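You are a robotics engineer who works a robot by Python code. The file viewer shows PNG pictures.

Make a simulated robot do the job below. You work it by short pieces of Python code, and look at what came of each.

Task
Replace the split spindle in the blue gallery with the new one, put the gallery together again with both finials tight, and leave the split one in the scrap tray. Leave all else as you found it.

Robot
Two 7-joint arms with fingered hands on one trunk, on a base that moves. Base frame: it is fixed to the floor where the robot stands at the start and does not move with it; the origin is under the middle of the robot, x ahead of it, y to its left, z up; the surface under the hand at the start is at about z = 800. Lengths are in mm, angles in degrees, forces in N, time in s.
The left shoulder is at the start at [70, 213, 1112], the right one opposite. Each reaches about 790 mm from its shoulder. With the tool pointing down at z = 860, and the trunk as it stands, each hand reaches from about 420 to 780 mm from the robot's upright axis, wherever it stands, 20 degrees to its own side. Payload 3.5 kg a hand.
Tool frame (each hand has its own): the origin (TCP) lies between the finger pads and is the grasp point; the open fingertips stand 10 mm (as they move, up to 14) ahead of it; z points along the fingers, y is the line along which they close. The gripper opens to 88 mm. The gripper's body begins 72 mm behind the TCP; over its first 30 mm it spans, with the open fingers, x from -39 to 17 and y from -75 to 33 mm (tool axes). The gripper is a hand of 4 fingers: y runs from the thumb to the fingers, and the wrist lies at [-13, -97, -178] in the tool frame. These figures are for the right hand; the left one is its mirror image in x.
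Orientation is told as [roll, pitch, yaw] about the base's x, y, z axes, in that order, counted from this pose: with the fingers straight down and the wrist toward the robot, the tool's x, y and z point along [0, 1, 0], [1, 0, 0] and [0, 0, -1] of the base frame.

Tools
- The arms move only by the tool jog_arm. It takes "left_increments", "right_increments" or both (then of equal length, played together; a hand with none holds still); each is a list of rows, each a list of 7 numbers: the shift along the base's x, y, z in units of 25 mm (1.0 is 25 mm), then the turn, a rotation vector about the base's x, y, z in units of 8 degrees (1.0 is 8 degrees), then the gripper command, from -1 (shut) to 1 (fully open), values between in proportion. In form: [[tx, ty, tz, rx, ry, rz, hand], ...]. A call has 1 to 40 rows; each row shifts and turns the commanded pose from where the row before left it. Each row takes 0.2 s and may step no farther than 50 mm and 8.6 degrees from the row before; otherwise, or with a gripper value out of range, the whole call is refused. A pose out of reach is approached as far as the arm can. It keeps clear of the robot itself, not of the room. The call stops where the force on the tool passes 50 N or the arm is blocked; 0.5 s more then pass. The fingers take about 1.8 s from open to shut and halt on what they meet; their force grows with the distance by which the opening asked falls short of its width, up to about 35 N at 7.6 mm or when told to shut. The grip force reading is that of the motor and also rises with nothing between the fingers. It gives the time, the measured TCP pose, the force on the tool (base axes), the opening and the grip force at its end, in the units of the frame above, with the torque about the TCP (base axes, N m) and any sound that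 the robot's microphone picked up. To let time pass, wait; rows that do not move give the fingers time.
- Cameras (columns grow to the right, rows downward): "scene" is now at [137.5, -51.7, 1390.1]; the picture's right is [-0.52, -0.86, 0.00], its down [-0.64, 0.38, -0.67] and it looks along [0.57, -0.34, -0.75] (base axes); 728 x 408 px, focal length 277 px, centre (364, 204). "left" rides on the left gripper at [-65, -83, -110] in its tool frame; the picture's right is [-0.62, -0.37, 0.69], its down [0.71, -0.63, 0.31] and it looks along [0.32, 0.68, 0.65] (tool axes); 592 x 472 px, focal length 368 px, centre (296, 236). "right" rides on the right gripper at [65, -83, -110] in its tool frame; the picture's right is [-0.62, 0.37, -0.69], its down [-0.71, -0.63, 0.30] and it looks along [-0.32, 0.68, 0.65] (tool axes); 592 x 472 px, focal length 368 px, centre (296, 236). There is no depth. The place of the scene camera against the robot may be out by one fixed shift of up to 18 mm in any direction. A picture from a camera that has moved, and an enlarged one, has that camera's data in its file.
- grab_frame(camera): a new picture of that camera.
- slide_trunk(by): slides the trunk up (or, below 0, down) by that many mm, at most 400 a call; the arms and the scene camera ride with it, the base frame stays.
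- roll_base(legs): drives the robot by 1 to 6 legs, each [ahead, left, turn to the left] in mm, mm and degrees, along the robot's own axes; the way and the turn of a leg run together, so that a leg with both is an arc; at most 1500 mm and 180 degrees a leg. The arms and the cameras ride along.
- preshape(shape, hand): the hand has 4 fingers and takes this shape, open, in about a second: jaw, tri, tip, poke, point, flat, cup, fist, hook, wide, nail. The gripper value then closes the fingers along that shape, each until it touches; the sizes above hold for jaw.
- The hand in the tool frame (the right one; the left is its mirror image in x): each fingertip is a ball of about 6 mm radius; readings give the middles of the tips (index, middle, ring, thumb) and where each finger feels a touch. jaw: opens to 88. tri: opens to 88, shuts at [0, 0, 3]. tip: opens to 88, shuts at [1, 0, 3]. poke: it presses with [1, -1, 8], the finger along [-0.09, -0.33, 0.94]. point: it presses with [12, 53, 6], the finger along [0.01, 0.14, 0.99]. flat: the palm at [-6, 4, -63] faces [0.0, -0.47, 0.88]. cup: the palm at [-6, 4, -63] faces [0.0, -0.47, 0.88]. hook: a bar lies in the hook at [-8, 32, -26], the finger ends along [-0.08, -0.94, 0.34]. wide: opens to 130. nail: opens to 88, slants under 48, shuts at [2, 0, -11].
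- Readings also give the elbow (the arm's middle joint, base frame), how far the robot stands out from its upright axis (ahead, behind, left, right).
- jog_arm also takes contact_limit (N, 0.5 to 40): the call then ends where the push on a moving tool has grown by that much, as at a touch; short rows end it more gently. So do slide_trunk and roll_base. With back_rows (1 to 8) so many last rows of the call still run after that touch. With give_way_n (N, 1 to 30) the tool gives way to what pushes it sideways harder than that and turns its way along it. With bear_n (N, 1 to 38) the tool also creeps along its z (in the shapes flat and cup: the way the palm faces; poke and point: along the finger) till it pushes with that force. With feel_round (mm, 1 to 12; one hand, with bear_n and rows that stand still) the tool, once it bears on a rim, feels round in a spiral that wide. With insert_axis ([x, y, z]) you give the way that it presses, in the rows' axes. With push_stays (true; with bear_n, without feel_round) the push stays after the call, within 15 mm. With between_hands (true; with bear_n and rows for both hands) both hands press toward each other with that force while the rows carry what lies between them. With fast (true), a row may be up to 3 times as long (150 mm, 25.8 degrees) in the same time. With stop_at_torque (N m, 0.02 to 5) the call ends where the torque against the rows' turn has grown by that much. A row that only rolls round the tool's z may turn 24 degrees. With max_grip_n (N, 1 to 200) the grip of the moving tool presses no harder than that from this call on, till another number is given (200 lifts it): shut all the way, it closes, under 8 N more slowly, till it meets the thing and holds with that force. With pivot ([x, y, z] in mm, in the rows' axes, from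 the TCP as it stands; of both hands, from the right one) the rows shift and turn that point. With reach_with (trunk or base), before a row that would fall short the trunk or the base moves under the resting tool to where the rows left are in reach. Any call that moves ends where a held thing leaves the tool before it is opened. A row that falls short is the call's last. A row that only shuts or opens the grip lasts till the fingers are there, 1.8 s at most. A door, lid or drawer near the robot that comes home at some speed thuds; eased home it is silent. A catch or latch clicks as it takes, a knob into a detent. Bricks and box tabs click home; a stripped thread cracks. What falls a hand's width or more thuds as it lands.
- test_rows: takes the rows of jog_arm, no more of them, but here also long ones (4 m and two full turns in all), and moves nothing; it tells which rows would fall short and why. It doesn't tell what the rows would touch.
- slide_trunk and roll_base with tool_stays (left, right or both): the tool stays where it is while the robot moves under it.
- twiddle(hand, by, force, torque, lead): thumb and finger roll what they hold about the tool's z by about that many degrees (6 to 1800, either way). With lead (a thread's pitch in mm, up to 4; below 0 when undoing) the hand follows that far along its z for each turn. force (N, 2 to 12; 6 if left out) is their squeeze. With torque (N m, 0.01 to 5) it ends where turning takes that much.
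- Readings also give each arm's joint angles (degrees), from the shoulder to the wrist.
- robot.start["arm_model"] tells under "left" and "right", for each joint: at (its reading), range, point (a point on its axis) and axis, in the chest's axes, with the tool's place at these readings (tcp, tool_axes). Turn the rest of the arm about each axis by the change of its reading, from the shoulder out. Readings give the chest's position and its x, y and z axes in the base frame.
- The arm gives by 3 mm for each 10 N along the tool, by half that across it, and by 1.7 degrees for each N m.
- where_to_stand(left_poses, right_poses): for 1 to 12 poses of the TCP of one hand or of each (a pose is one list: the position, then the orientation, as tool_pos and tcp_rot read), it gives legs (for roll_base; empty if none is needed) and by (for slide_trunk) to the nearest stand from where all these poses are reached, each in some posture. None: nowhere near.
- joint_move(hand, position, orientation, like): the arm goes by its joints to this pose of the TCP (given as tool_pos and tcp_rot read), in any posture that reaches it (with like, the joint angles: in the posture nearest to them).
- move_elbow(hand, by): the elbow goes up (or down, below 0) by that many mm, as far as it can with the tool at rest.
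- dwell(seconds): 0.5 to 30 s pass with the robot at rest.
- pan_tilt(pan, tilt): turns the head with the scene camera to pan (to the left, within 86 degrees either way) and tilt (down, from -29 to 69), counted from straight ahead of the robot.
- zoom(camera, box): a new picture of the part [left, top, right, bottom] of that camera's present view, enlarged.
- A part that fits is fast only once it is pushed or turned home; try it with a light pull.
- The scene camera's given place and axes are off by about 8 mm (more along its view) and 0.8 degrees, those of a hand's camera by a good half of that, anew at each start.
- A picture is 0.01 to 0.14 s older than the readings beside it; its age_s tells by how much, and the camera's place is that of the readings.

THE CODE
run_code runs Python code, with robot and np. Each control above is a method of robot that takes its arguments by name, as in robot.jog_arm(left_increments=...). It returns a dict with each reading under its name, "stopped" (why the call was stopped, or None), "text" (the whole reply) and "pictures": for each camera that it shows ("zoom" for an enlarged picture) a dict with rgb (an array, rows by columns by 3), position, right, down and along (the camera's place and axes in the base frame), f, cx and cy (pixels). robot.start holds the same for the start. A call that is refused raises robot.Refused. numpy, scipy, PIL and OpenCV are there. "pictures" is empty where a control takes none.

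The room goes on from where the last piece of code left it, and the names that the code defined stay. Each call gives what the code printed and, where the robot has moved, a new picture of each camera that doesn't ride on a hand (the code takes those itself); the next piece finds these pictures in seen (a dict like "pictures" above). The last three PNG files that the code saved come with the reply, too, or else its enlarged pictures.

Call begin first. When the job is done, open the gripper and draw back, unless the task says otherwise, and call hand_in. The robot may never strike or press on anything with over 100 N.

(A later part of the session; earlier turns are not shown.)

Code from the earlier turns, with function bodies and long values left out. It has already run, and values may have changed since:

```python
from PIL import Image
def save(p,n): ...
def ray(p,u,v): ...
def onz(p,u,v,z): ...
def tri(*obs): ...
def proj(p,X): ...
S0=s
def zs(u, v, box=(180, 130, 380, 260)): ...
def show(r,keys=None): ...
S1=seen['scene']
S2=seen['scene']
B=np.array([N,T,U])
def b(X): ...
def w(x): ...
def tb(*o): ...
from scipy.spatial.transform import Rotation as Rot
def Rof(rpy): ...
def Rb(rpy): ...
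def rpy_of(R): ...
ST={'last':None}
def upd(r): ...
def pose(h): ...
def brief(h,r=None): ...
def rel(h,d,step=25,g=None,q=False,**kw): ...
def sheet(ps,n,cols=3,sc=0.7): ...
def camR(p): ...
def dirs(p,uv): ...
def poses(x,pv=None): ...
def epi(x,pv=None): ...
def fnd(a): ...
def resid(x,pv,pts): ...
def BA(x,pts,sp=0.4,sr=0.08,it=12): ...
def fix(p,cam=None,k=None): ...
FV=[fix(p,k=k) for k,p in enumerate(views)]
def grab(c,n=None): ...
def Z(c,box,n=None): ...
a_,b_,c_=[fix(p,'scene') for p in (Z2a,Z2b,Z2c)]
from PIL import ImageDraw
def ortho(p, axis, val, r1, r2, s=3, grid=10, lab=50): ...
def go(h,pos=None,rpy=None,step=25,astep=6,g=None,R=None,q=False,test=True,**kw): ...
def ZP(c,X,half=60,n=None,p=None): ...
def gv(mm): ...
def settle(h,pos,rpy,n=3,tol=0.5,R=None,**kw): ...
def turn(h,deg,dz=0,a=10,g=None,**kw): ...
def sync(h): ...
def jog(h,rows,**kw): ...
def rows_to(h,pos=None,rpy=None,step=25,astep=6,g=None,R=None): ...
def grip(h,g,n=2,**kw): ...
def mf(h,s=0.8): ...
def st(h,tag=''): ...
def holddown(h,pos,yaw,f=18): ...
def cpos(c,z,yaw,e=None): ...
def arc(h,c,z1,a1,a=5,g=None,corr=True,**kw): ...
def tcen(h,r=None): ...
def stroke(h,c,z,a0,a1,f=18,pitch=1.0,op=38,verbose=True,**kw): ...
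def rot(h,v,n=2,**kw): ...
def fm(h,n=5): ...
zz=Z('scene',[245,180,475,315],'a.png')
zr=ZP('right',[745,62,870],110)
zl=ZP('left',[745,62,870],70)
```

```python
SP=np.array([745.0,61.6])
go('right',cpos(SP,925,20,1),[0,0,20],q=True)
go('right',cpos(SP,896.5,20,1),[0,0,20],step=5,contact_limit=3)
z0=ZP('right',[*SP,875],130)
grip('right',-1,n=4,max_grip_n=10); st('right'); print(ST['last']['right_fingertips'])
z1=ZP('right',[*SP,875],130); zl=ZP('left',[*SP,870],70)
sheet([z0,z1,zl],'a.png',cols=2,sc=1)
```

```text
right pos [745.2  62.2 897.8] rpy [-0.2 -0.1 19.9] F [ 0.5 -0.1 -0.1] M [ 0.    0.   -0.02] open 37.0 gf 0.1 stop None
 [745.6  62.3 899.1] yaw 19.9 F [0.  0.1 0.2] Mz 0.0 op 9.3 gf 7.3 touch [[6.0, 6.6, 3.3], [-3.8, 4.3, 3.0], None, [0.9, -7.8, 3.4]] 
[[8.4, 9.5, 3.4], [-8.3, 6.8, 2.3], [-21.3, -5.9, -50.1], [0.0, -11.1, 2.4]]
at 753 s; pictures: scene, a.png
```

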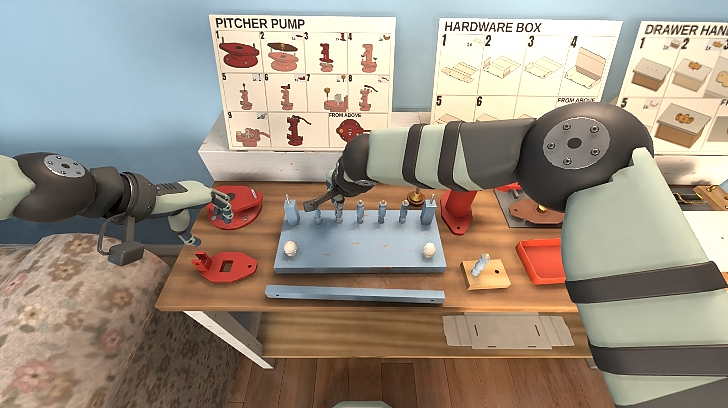

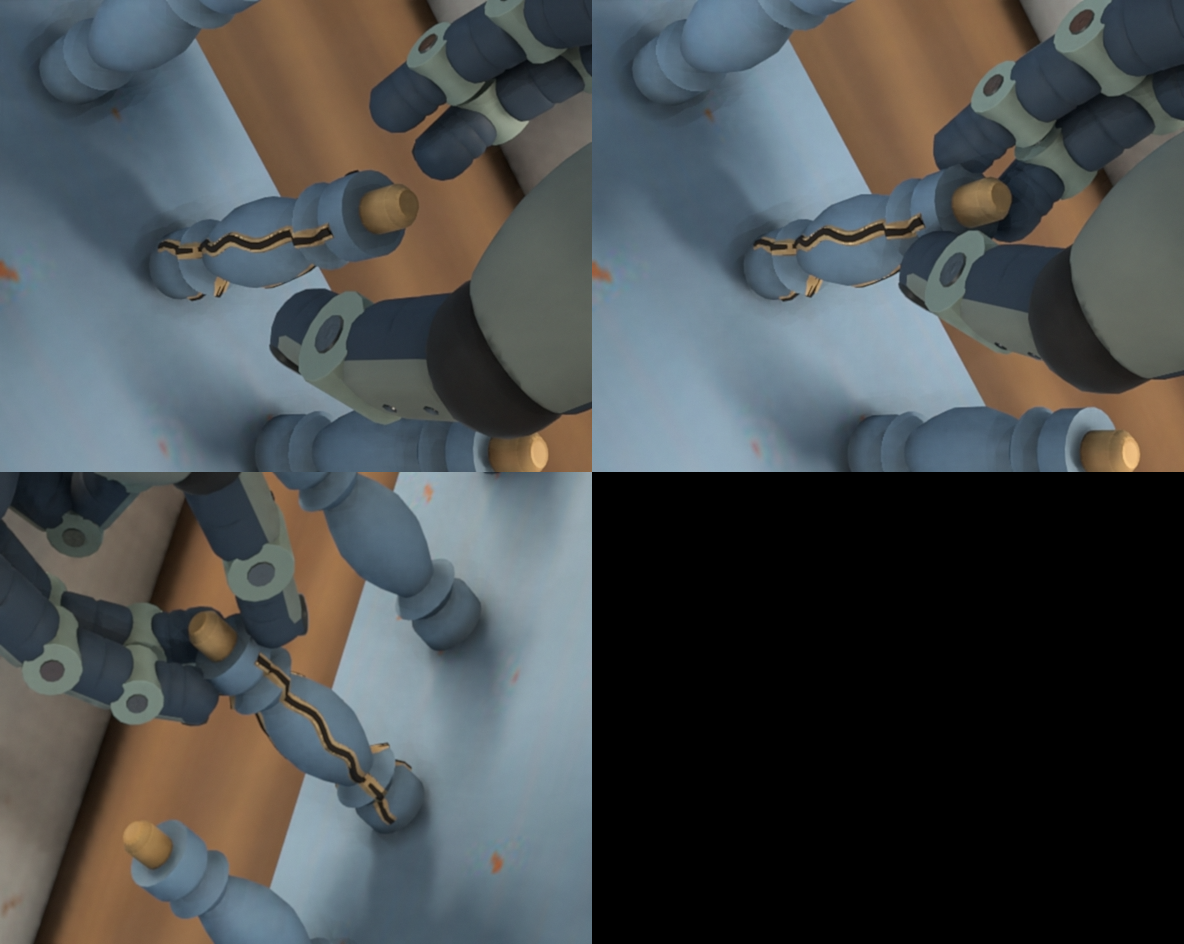

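```python
grip('right',gv(32),n=1)
rel('right',[0,0,-5.5],step=3,q=True); st('right')
grip('right',-1,n=5,max_grip_n=10); mf('right'); st('right'); print(ST['last']['right_fingertips'])
SPGRIP=pose('right')
z1=ZP('right',[*SP,875],130); zl=ZP('left',[*SP,870],70)
r=rel('right',[0,0,6],step=1,contact_limit=4,q=True); mf('right'); st('right')
z2=ZP('right',[*SP,875],130); zl2=ZP('left',[*SP,870],70)
sheet([z1,zl,z2,zl2],'a.png',cols=2,sc=1)
```

```text
[745.6  61.7 892.1] yaw 19.9 F [0.5 0.6 0.3] Mz -0.01 op 30.8 gf 0.1 touch None 
 [745.7  61.8 892. ] yaw 19.9 F [0.  0.2 0.4] Mz 0.03 op 7.3 gf 10.1 touch [[6.4, 7.1, 4.0], [-5.0, 6.6, 5.4], None, [-0.8, -6.8, 3.2]] 
[[8.0, 9.8, 4.3], [-8.6, 7.9, 2.6], [-21.1, -4.3, -55.1], [0.3, -10.8, 2.0]]
 [744.5  62.2 897.2] yaw 19.9 F [0.4 0.  0.1] Mz -0.01 op 6.8 gf 9.9 touch [[5.3, 7.7, 3.4], [-3.4, 5.9, 5.0], None, [0.5, -6.9, 2.8]]
at 761 s; pictures: scene, a.png
```

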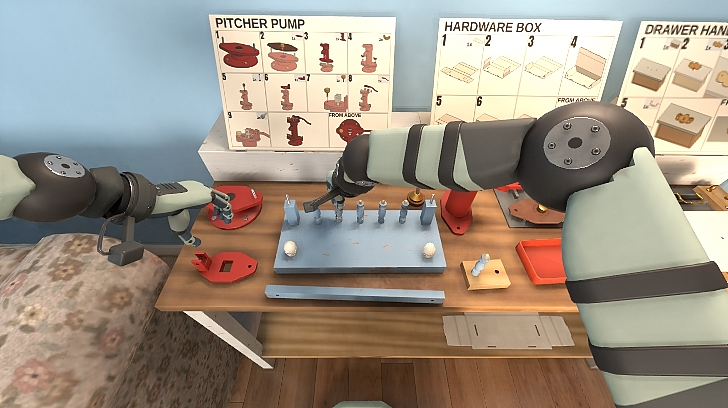

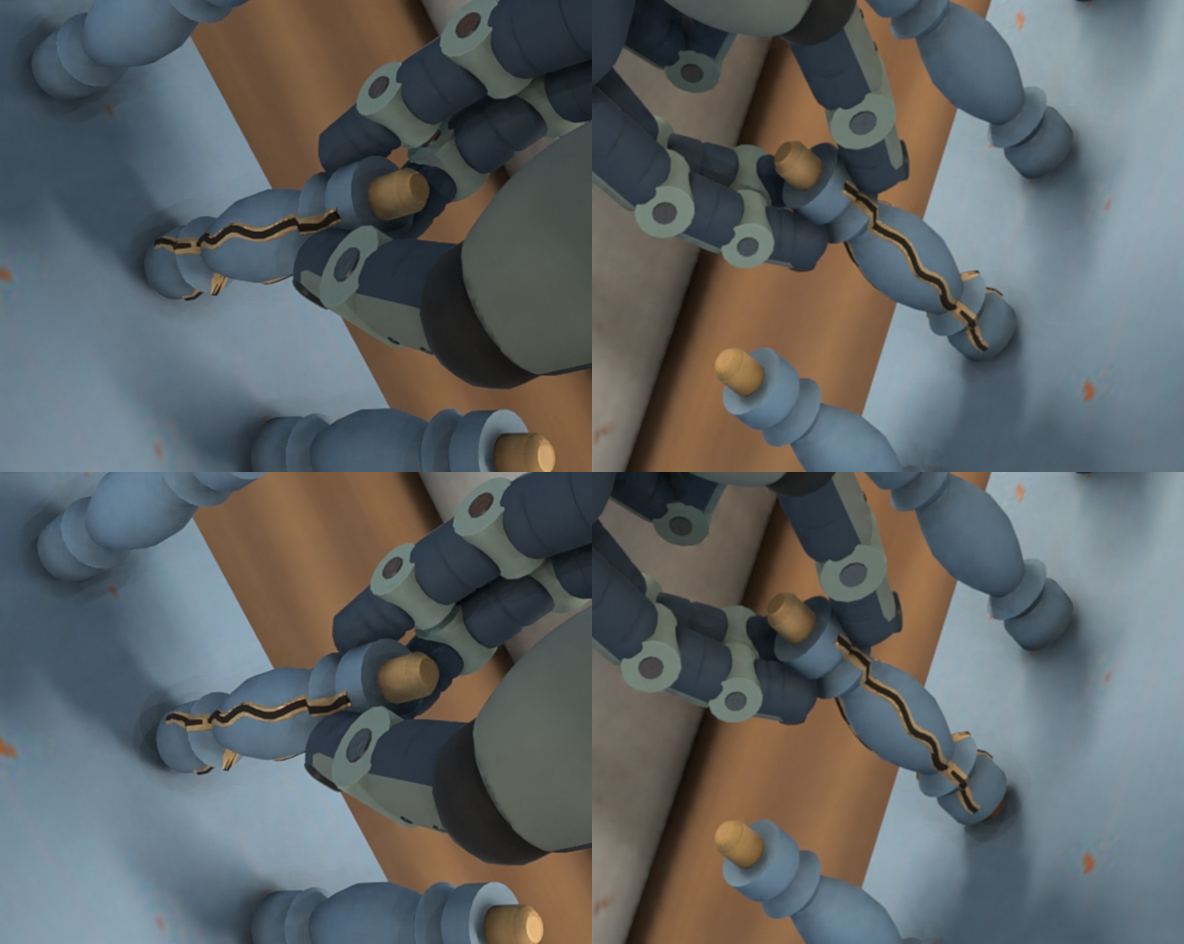

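```python
r=rel('right',[0,0,30],step=2,contact_limit=3,q=True); mf('right'); st('right')
z2=ZP('right',[*SP,875],130); zl2=ZP('left',[*SP,870],70)
sheet([z2,zl2],'a.png',cols=2,sc=1)
sheet([ortho(q,'z',828,(90,30),(775,715),s=7,grid=5,lab=10) for q in (z2,zl2,ZP('scene',[*SP,850],35))],'b.png',sc=1)
HOLE_R=z2;HOLE_L=zl2
```

```text
[745.7  62.3 926.7] yaw 19.9 F [-0.   0.   0.1] Mz 0.01 op 7.2 gf 9.8 touch [[7.4, 7.5, 5.0], [-3.9, 6.2, 4.5], None, [1.3, -7.6, 3.0]]
at 765 s; pictures: scene, a.png, b.png
```

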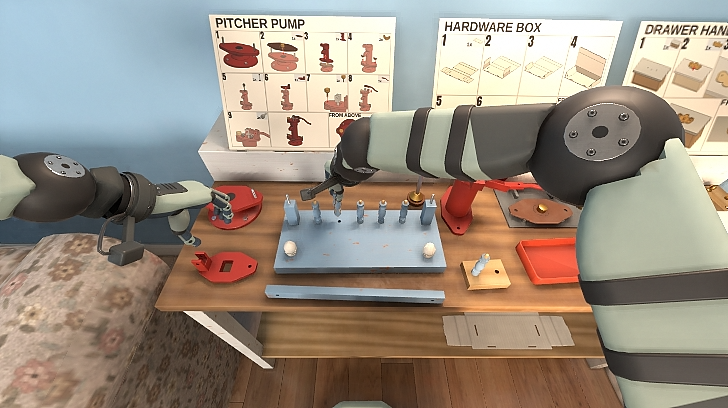

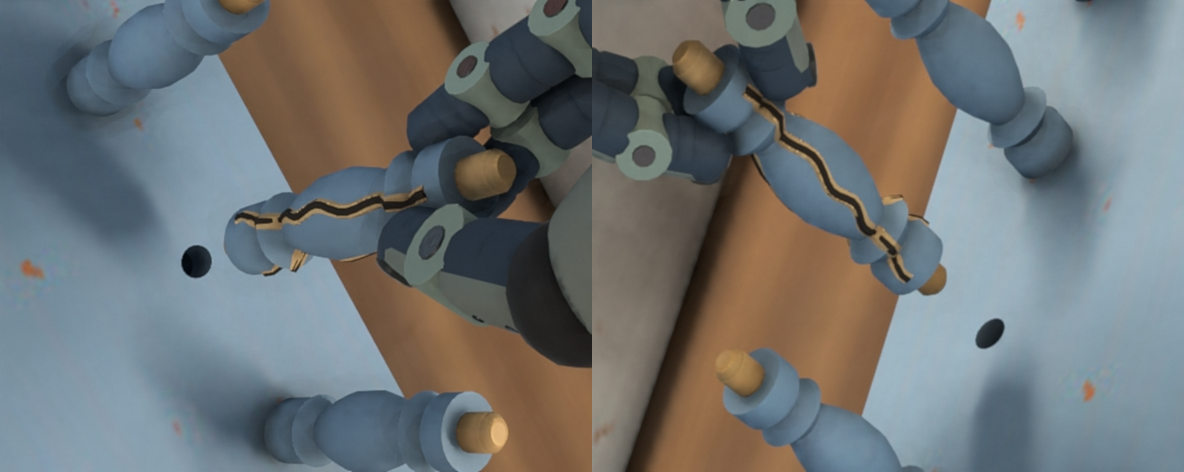

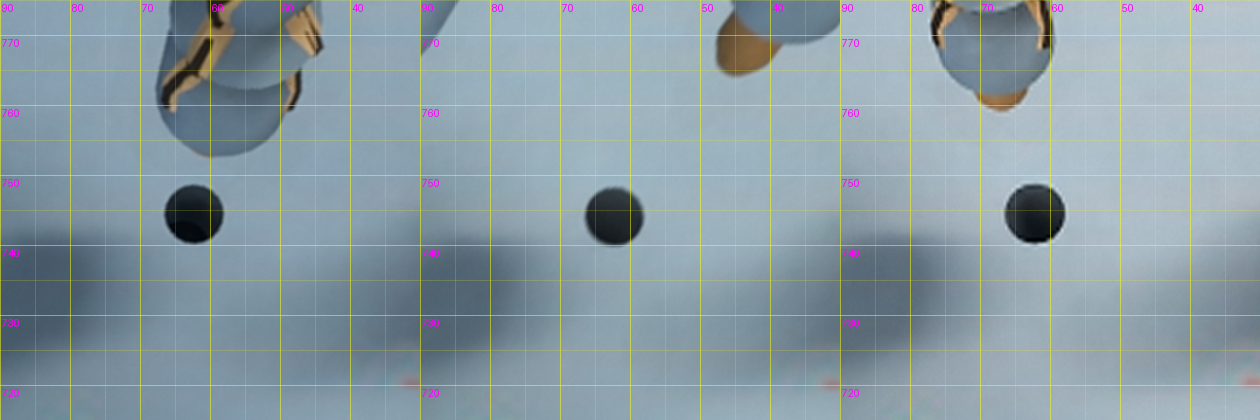

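```python
HOLE=np.array([744.4,62.3])
go('right',[690,62,935],[0,0,20],step=12,q=True)
go('right',[660,20,1005],[0,0,20],step=15,q=True); st('right')
s0=fix(S0,'scene');s2=fix(S2,'scene');s1=fix(S1,'scene')
print('box top near-left',tb((s0,516,156),(s2,688,264),(s1,655,94)))
print('box top far-left',tb((s0,486,130),(s2,643,211),(s1,629,54)))
print('box foot near-left',tb((s0,498,191),(s2,636,291),(s1,606,135)))
for u,v in [(325,101),(575,88),(678,238),(398,256)]: print('tray',b(onz(c_,u,v,828)))
print(b(onz(c_,385,277,800)),b(onz(c_,640,263,800)))
```

```text
[ 659.1   17.8 1006.7] yaw 19.7 F [ 0.7 -0.2 -0.4] Mz -0.01 op 6.2 gf 10.4 touch [[7.1, 7.4, 4.6], [-4.1, 5.9, 4.5], None, [1.5, -7.5, 3.3]] 
box top near-left (array([ 569.7, -581.2,  939.7]), [3.3, 1.7, 1.9])
box top far-left (array([ 691.3, -578.1,  939.5]), [4.4, 1.1, 3.7])
box foot near-left (array([ 576.4, -596. ,  801.5]), [0.9, 0.4, 1.2])
tray [ 690.8 -371.8  828. ]
tray [ 700.7 -524.9  828. ]
tray [ 604.6 -531.5  828. ]
tray [ 593.8 -375.   828. ]
[ 594.6 -382.1  800. ] [ 603.2 -528.7  800. ]
at 769 s; pictures: scene
```

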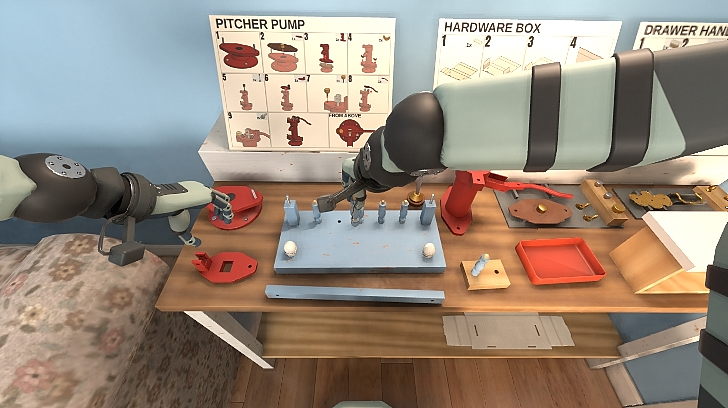

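```python
go('right',[650,-300,1005],[0,0,0],step=15,q=True); st('right')
go('right',[648,-440,960],[-15,0,0],step=15,astep=3,q=True); st('right')
go('right',[648,-452,890],[-35,0,0],step=10,astep=3,contact_limit=4,q=True); st('right')
ZP('scene',[648,-452,850],70,'a.png'); grab('right','b.png');
```

```text
[ 649.2 -300.4 1005. ] yaw -0.2 F [-0.8  0.7  0.5] Mz -0.01 op 6.3 gf 9.6 touch [[6.5, 7.5, 4.2], [-4.3, 6.5, 4.3], None, [0.9, -6.5, 2.8]] 
 [ 650.6 -439.9  960.4] yaw -0.3 F [ 0.1  0.9 -1. ] Mz 0.03 op 6.6 gf 9.8 touch [[6.7, 8.0, 3.6], [-3.3, 6.4, 3.9], None, [0.7, -8.1, 3.1]] 
 [ 647.9 -451.6  889. ] yaw -0.1 F [ 1.  -0.1 -0.4] Mz 0.0 op 6.6 gf 9.9 touch [[7.1, 7.1, 3.9], [-3.7, 6.2, 3.8], None, [1.2, -7.3, 2.9]]
at 780 s; pictures: scene, a.png, b.png
```

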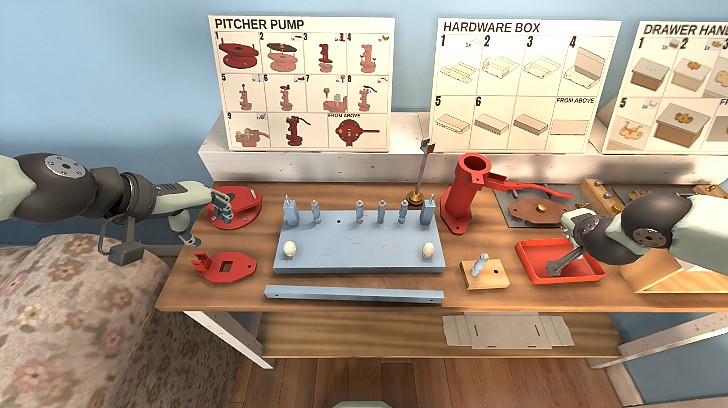

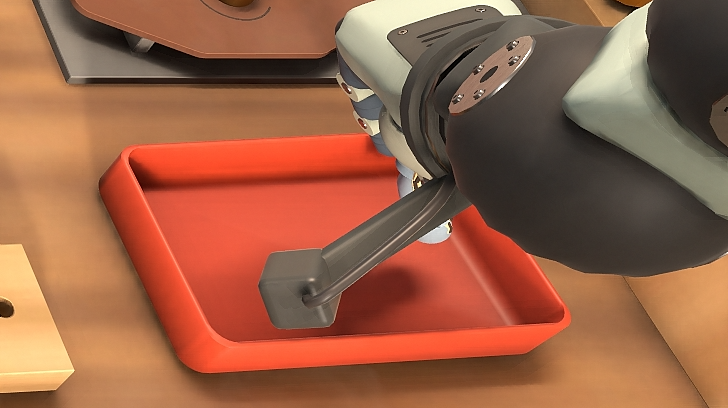

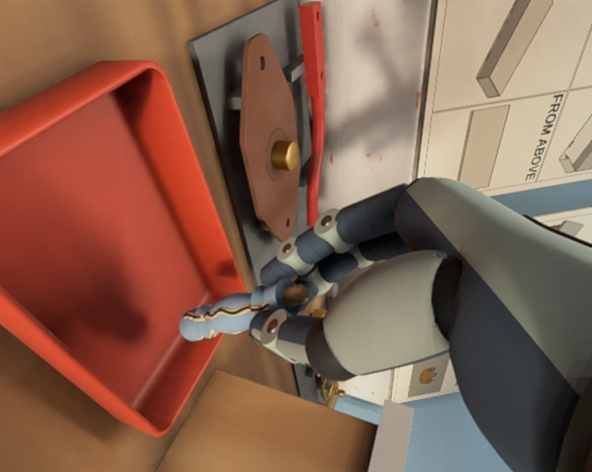

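```python
go('right',[648,-443,875],[-47,0,0],step=8,astep=3,contact_limit=4,q=True); st('right')
r=rel('right',[0,0,-24],step=1.5,contact_limit=1.5,q=True); mf('right'); st('right')
grab('right','b.png');
```

```text
[ 647.7 -443.1  875.9] yaw -0.1 F [-0.   0.6 -2. ] Mz 0.04 op 7.1 gf 9.8 touch [[6.4, 6.6, 3.6], [-3.4, 6.2, 3.3], None, [0.3, -8.4, 3.1]] 
right pos [ 648.4 -443.1  852.8] rpy [-46.7   0.2  -0. ] F [-0.1 -0.8  0.7] M [-0.06 -0.01 -0.04] open 7.3 gf 9.8 stop stopped in row 16 (right hand): the force on the tool changed by as much as was asked; the commanded pose now lies on the row's line, as far along as the tool got
   > right_touch: [[6.9, 7.1, 3.1], [-4.8, 5.6, 5.2], -, [1.4, -8.2, 3.0]]
   > stopped in row 16 (right hand): the force on the tool changed by as much as was asked; the commanded pose now lies on the row's line, as far along as the tool got
 [ 648.5 -443.   852.7] yaw 0.1 F [-0.1 -0.2  0.4] Mz -0.03 op 6.8 gf 9.8 touch [[7.2, 6.7, 2.1], [-4.1, 5.8, 5.2], None, [1.2, -7.5, 3.7]]
at 786 s; pictures: scene, b.png
```

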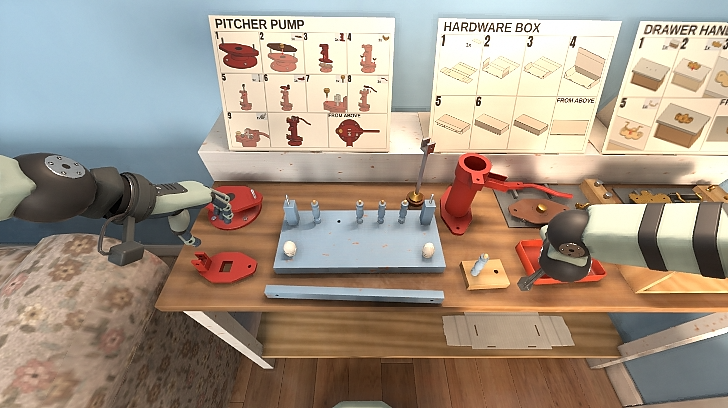

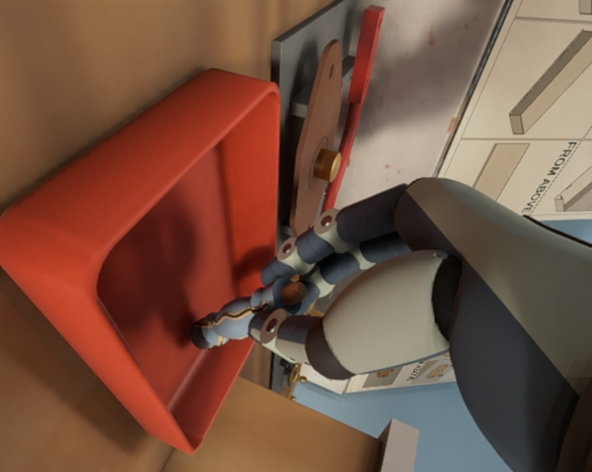

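```python
r=jog('right',[[0,0,0,0,0,0,gv(m)] for m in (12,18,24,30,36,40,40,40)]); brief('right')
rel('right',[0,0,60],step=15,q=True)
go('right',[630,-380,980],[0,0,10],astep=5,q=True); upd(robot.dwell(seconds=1))
ZP('scene',[640,-380,830],110,'a.png'); grab('right','b.png');
```

```text
right pos [ 648.6 -443.   852.6] rpy [-46.6   0.2   0. ] F [ 0.8 -0.   0.7] M [ 0.01  0.02 -0.01] open 38.2 gf 0.1 stop None
   > left_mean force: [-0.01, -0.07, 0.08]
   > right_mean force: [-0.11, 0.05, 0.08]
at 795 s; pictures: scene, a.png, b.png
```

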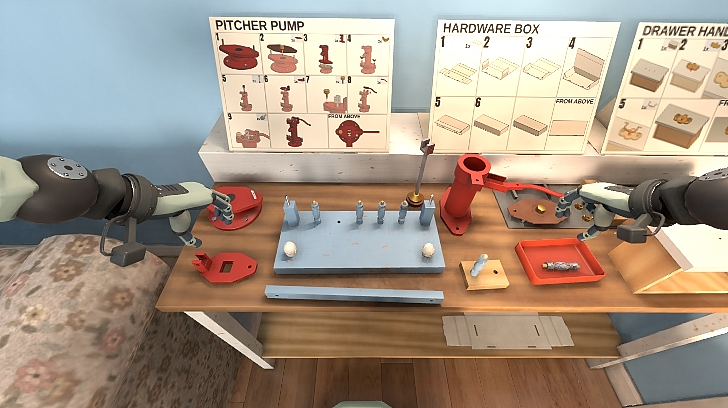

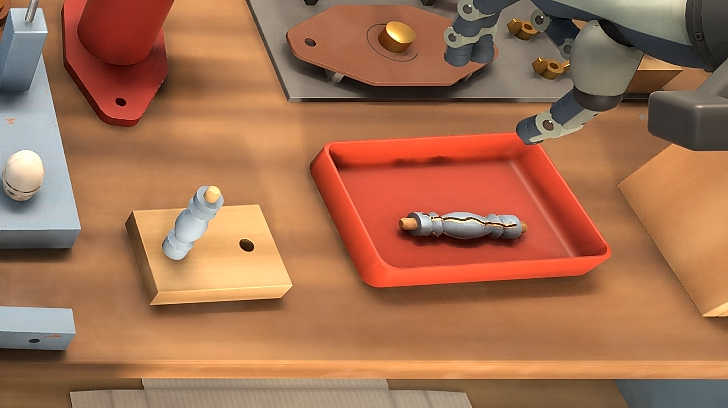

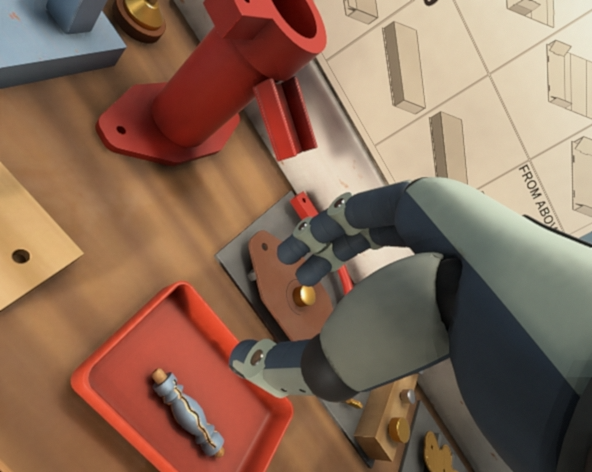

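```python
zsn=ZP('scene',[611,-243,860],30)
go('right',[640,-243,965],[0,0,20],g=gv(34)); upd(robot.dwell(seconds=0.5))
zr=ZP('right',[611,-243,865],110,'a.png')
sheet([ortho(q,'z',900,(-220,-270),(635,590),s=8,grid=5,lab=10) for q in (zr,zsn)],'b.png',cols=2,sc=1)
sheet([ortho(zsn,'n',611,(-220,-270),(910,810),s=6,grid=5,lab=10),ortho(FV[7],'n',611,(-220,-270),(910,810),s=6,grid=5,lab=10),ortho(ZP('scene',[745,10,865],30),'n',745.3,(35,-15),(916,816),s=6,grid=5,lab=10),ortho(FV[0],'t',-243,(585,635),(910,810),s=6,grid=5,lab=10)],'c.png',cols=4,sc=1)
```

```text
right pos [ 640.9 -243.6  966.3] rpy [ 0.1  0.  19.9] F [-0.3 -0.2  0.2] M [0.01 0.02 0.04] open 32.8 gf 0.0 stop None
at 798 s; pictures: scene, a.png, b.png, c.png
```

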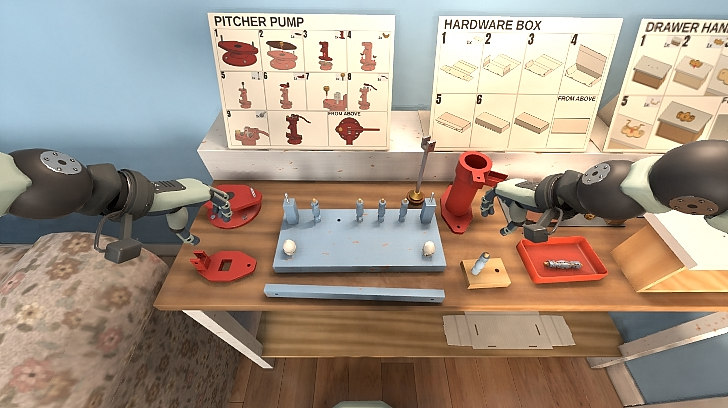

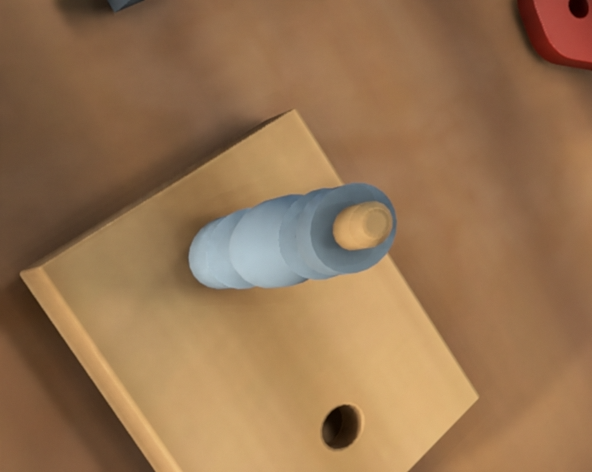

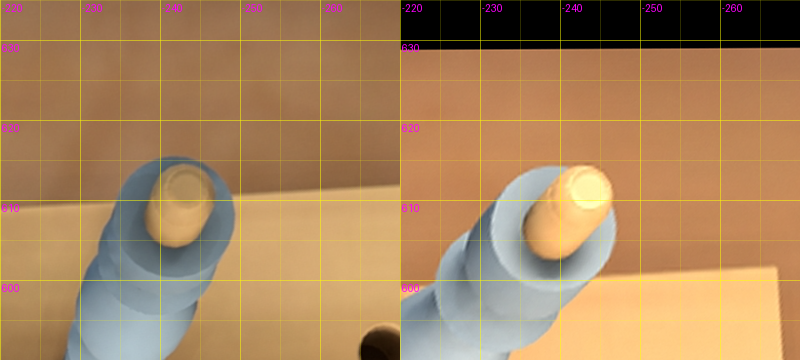

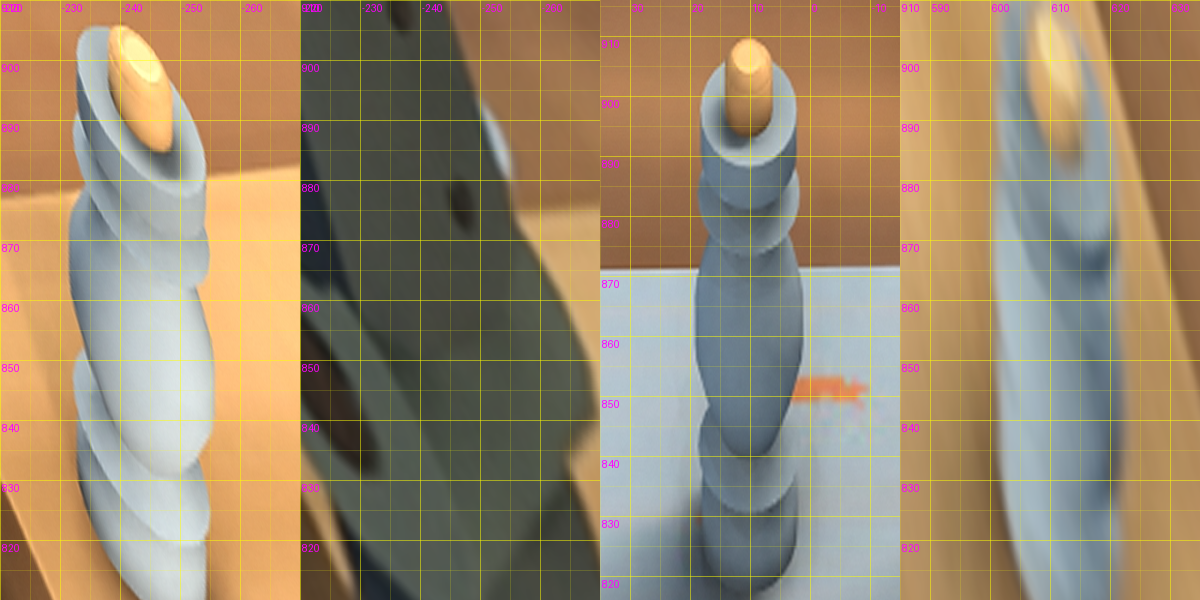

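```python
NS=np.array([611.5,-243.4])
go('right',cpos(NS,920,20,0.7),[0,0,20],step=15,q=True)
go('right',cpos(NS,886,20,0.7),[0,0,20],step=5,contact_limit=3)
z0=ZP('right',[*NS,868],130)
grip('right',-1,n=5,max_grip_n=10); mf('right'); st('right'); print(ST['last']['right_fingertips'])
z1=ZP('right',[*NS,868],130)
r=rel('right',[0,0,6],step=1,contact_limit=3,q=True); mf('right'); st('right')
z2=ZP('right',[*NS,868],130); zs_=ZP('scene',[*NS,850],40)
sheet([z0,z1,z2,zs_],'a.png',cols=2,sc=0.9)
```

```text
right pos [ 610.7 -244.3  886.6] rpy [ 0.1  0.  19.9] F [-0.5  1.2  0.2] M [-0.02  0.03  0.01] open 32.8 gf 0.1 stop None
 [ 610.5 -244.   886.4] yaw 19.9 F [-0.1 -0.1  0.3] Mz 0.0 op 9.2 gf 9.9 touch [[6.1, 8.0, 2.6], [-4.9, 6.6, 3.6], None, [-0.2, -6.7, 2.6]] 
[[8.5, 9.8, 3.5], [-7.9, 9.8, 2.5], [-21.0, -4.5, -53.5], [-0.4, -11.0, 2.2]]
 [ 610.8 -243.7  892.1] yaw 19.9 F [ 0.2  0.  -0.1] Mz 0.01 op 9.2 gf 10.2 touch [[4.6, 8.3, 3.5], [-5.2, 7.0, 4.6], None, [0.1, -6.3, 1.8]]
at 806 s; pictures: scene, a.png
```

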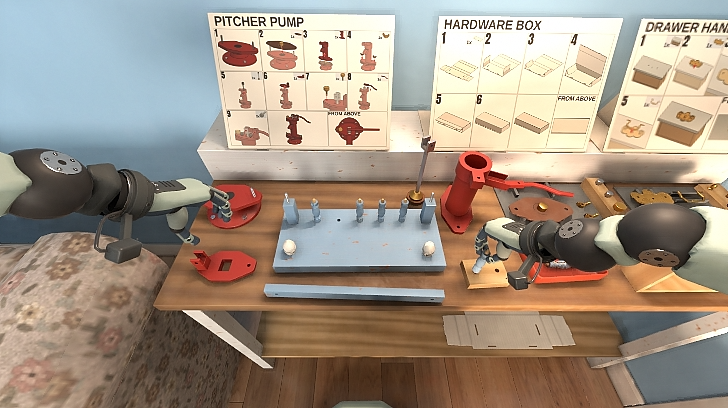

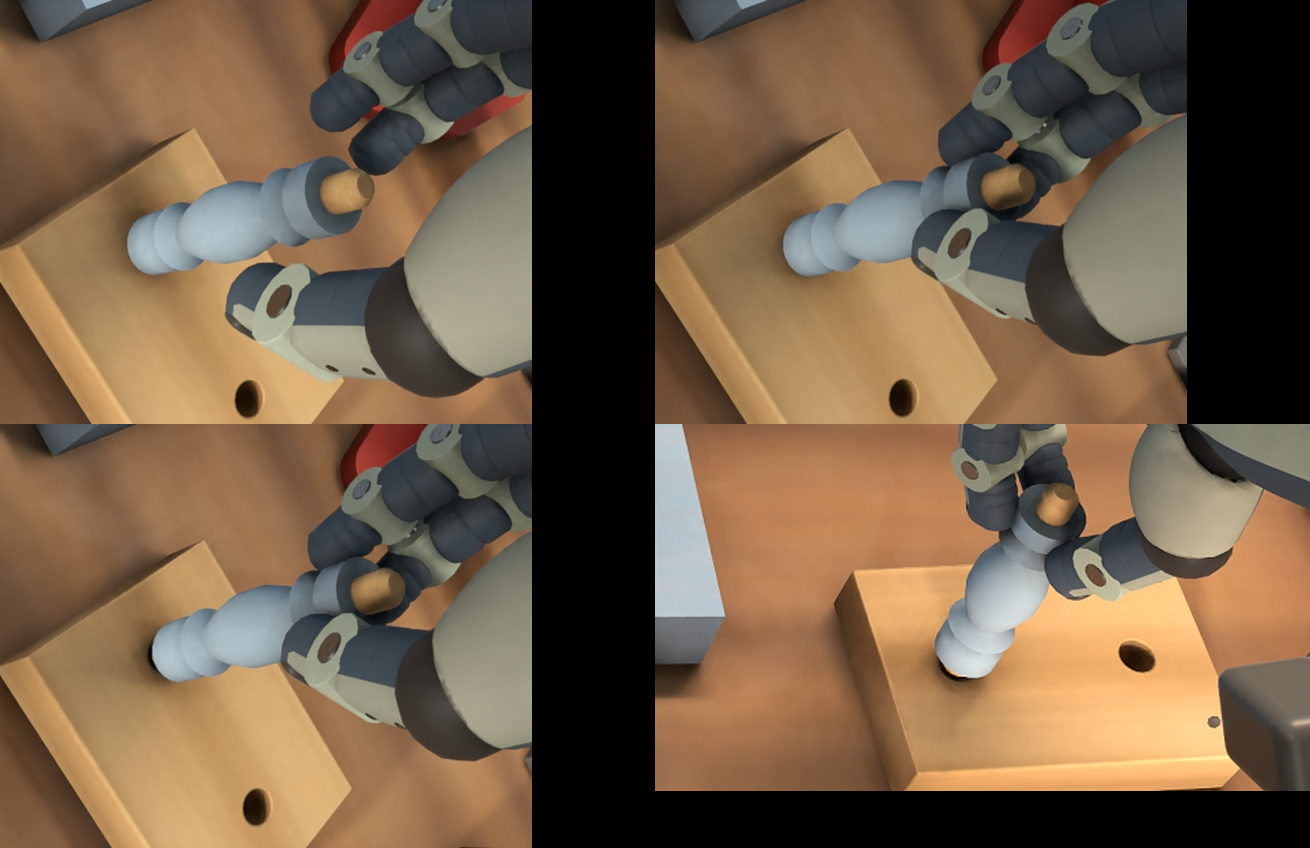

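```python
r=rel('right',[0,0,25],step=2,contact_limit=3,q=True); st('right')
go('right',[625,-230,975],[0,0,20],step=12,q=True)
go('right',[680,-60,975],[0,0,20],step=15,q=True)
go('right',[690,62,960],[0,0,20],step=15,q=True)
go('right',[695,62,925],[0,0,20],step=10,q=True)
go('right',[*HOLE,922],[0,0,20],step=8,contact_limit=2,q=True); mf('right'); st('right')
def look3():
    return ZP('right',[*HOLE,862],130),ZP('left',[*HOLE,868],70),ZP('scene',[*HOLE,865],32)
q3=look3(); sheet(q3[:2],'a.png',cols=2,sc=1); save(q3[2],'b.png')
```

```text
[ 613.  -244.9  917.3] yaw 20.0 F [ 0.  -0.5  0.7] Mz -0.02 op 8.4 gf 9.9 touch [[4.8, 7.3, 3.2], [-4.6, 7.7, 4.2], None, [-0.2, -7.6, 3.5]] 
 [743.8  63.5 922.2] yaw 20.0 F [ 0.1 -0.2 -0. ] Mz 0.0 op 9.8 gf 10.7 touch [[6.0, 6.2, 2.9], [-3.5, 8.3, 4.0], None, [0.7, -6.9, 2.2]]
at 820 s; pictures: scene, a.png, b.png
```

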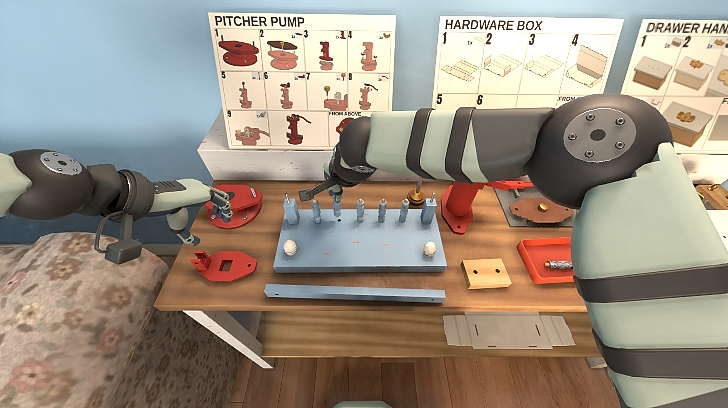

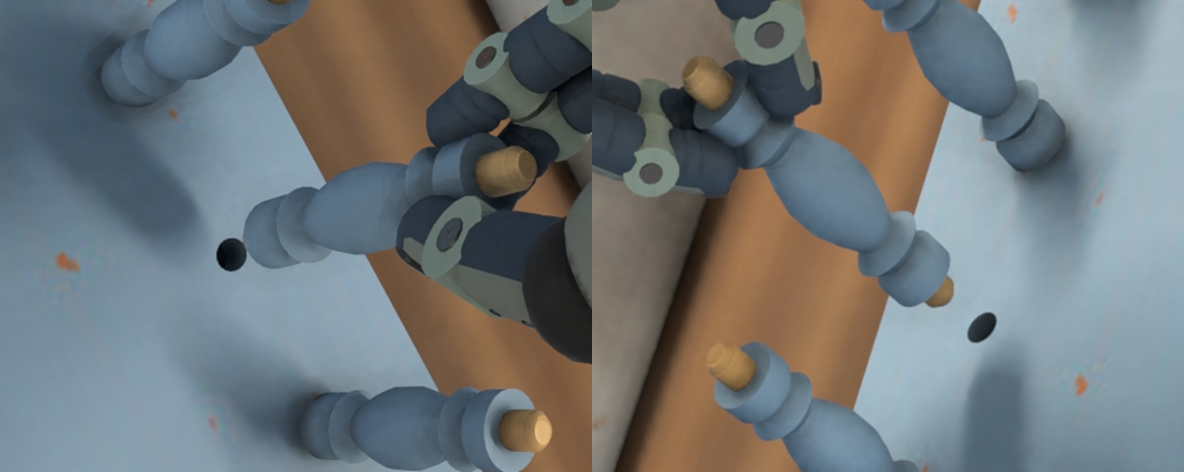

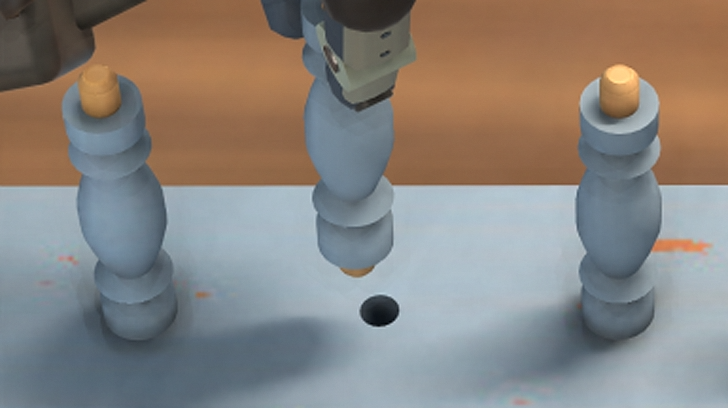

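```python
qr,ql,qs=q3
hole=tb((qr,231,254),(ql,390,327),(qs,379.5,310.5)); print(hole)
tip=tb((ql,348,293),(qs,357,266)); print(tip)
top=tb((qr,526,166),(ql,105,69)); print(top, np.linalg.norm(top[0]-tip[0]))
PROF=[(0,2.7),(2.5,3.8),(10,3.8),(10,8),(18,8),(24,8.5),(45,9),(66,8.5),(72,8),(80,8),(80,3.8),(88.5,2.7)]
def overlay(p,a,c,prof=PROF):
    im=Image.fromarray(p['rgb']);d=ImageDraw.Draw(im);a=np.array(a,float);ax=np.array(c,float)-a;ax/=np.linalg.norm(ax)
    e1=np.cross(ax,[0,1,0]);e1/=np.linalg.norm(e1);e2=np.cross(ax,e1)
    for s_,r_ in prof:
        d.line([tuple(proj(p,w(a+ax*s_+r_*(np.cos(t)*e1+np.sin(t)*e2)))-.5) for t in np.linspace(0,2*np.pi,40)],fill=(255,0,0))
    return np.array(im)
sheet([overlay(q,tip[0],top[0]) for q in q3],'a.png',cols=2,sc=0.95)
```

```text
(array([745. ,  61.9, 827.7]), [0.5, 0.5, 0.2])
(array([741. ,  65.6, 849. ]), [0.2, 0.2])
(array([748. ,  63.1, 933.2]), [1.0, 1.0]) 84.52745116232956
at 820 s; pictures: a.png
```

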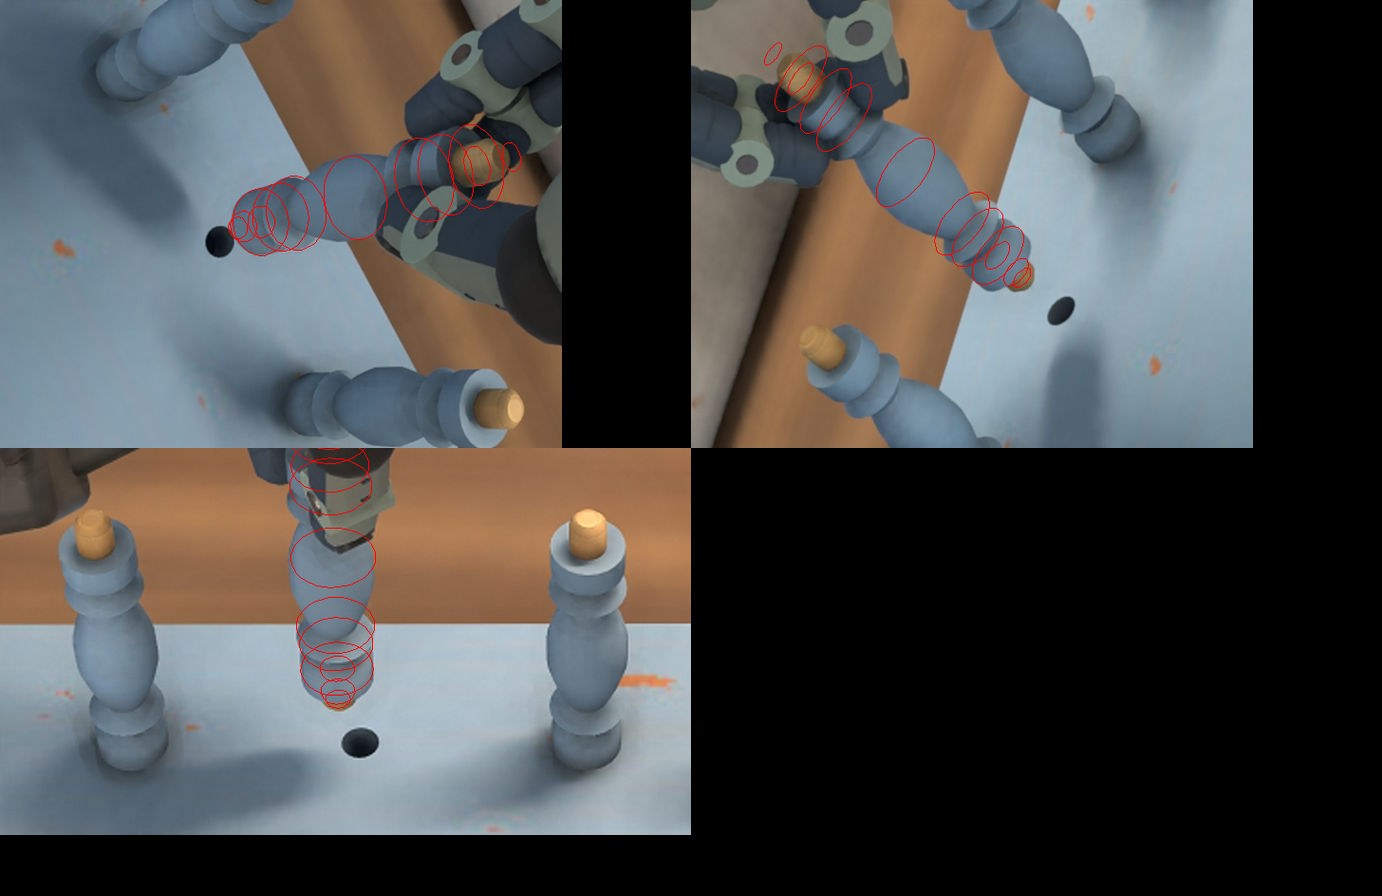

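```python
p,R=pose('right')
Rn=Rot.from_rotvec(np.radians(w([-1.7,-4.75,0]))).as_matrix()@R
sync('right')
go('right',[741.7,62.0,916],R=Rn,astep=1.5,q=True)
go('right',[741.7,62.0,909],R=Rn,step=2,contact_limit=2); mf('right'); st('right')
q3=look3(); p=B@pose('right')[0]
a=p+[3.3,-0.1,-76]; print(a)
sheet([overlay(q,a,a+[0,0,1],[(0,2.7),(9,8),(78.5,8),(87,2.7)]) for q in q3],'a.png',cols=2,sc=0.95)
```

```text
right pos [740.3  61.8 907.9] rpy [-3.3 -3.6 20.1] F [-0.2  0.6  0. ] M [ 0.01  0.02 -0.01] open 9.0 gf 9.8 stop None
   > right_touch: [[5.0, 7.8, 3.6], [-4.6, 6.5, 3.8], -, [1.2, -6.9, 2.8]]
 [740.4  61.8 908. ] yaw 20.1 F [-0.  -0.1 -0.2] Mz 0.01 op 9.0 gf 10.3 touch [[5.0, 6.9, 3.0], [-5.4, 7.3, 4.1], None, [0.8, -7.1, 3.2]] 
[743.74092975  61.65394358 832.        ]
at 823 s; pictures: scene, a.png
```

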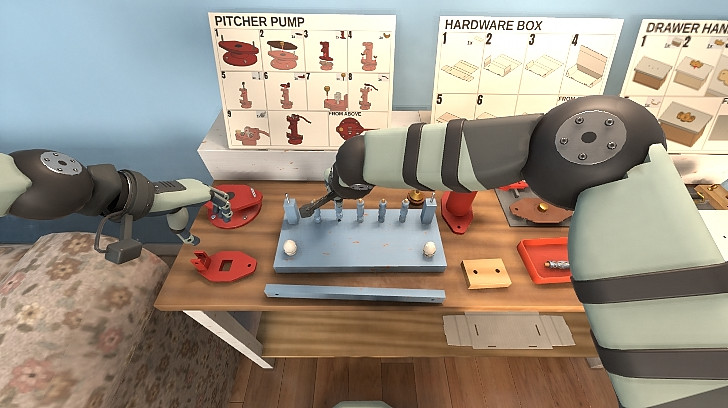

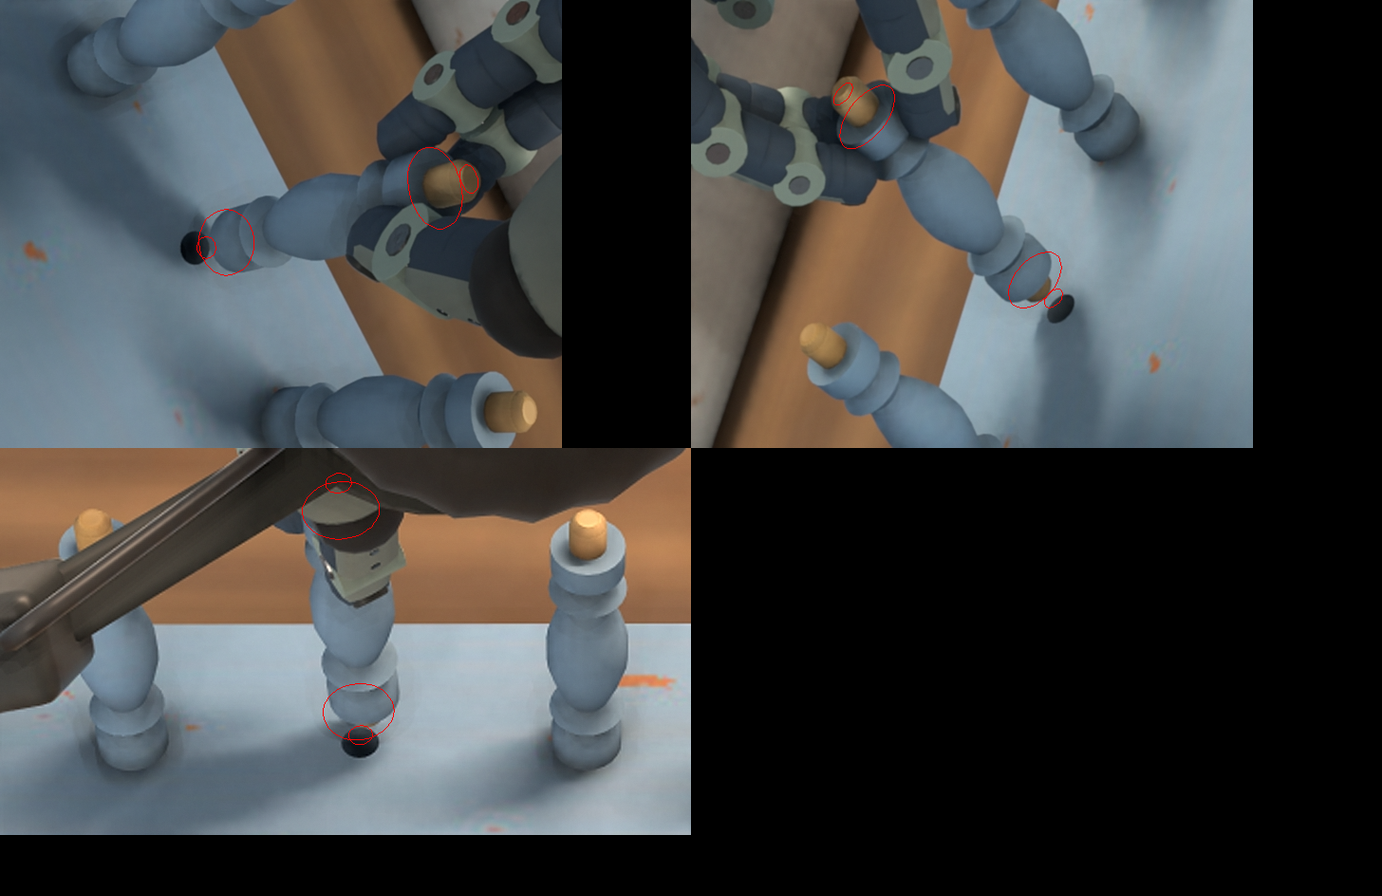

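```python
r=rel('right',[0.3,0.6,-4],step=1,contact_limit=2,q=True); mf('right'); st('right')
def near(X,h=(45,25,14)): return ZP('right',X,h[0]),ZP('left',X,h[1]),ZP('scene',X,h[2])
qq=near([*HOLE,835])
sheet([overlay(q,[745,61.9,828],[745,61.9,900],[(0,4.2),(11.5,8)]) for q in qq],'a.png',cols=2,sc=0.95)
```

```text
[742.8  62.  903.4] yaw 20.1 F [-0.2 -0.1 -0.1] Mz -0.02 op 9.1 gf 10.5 touch [[5.3, 6.9, 3.0], [-4.5, 6.8, 3.7], None, [-0.2, -7.0, 3.0]]
at 826 s; pictures: scene, a.png
```

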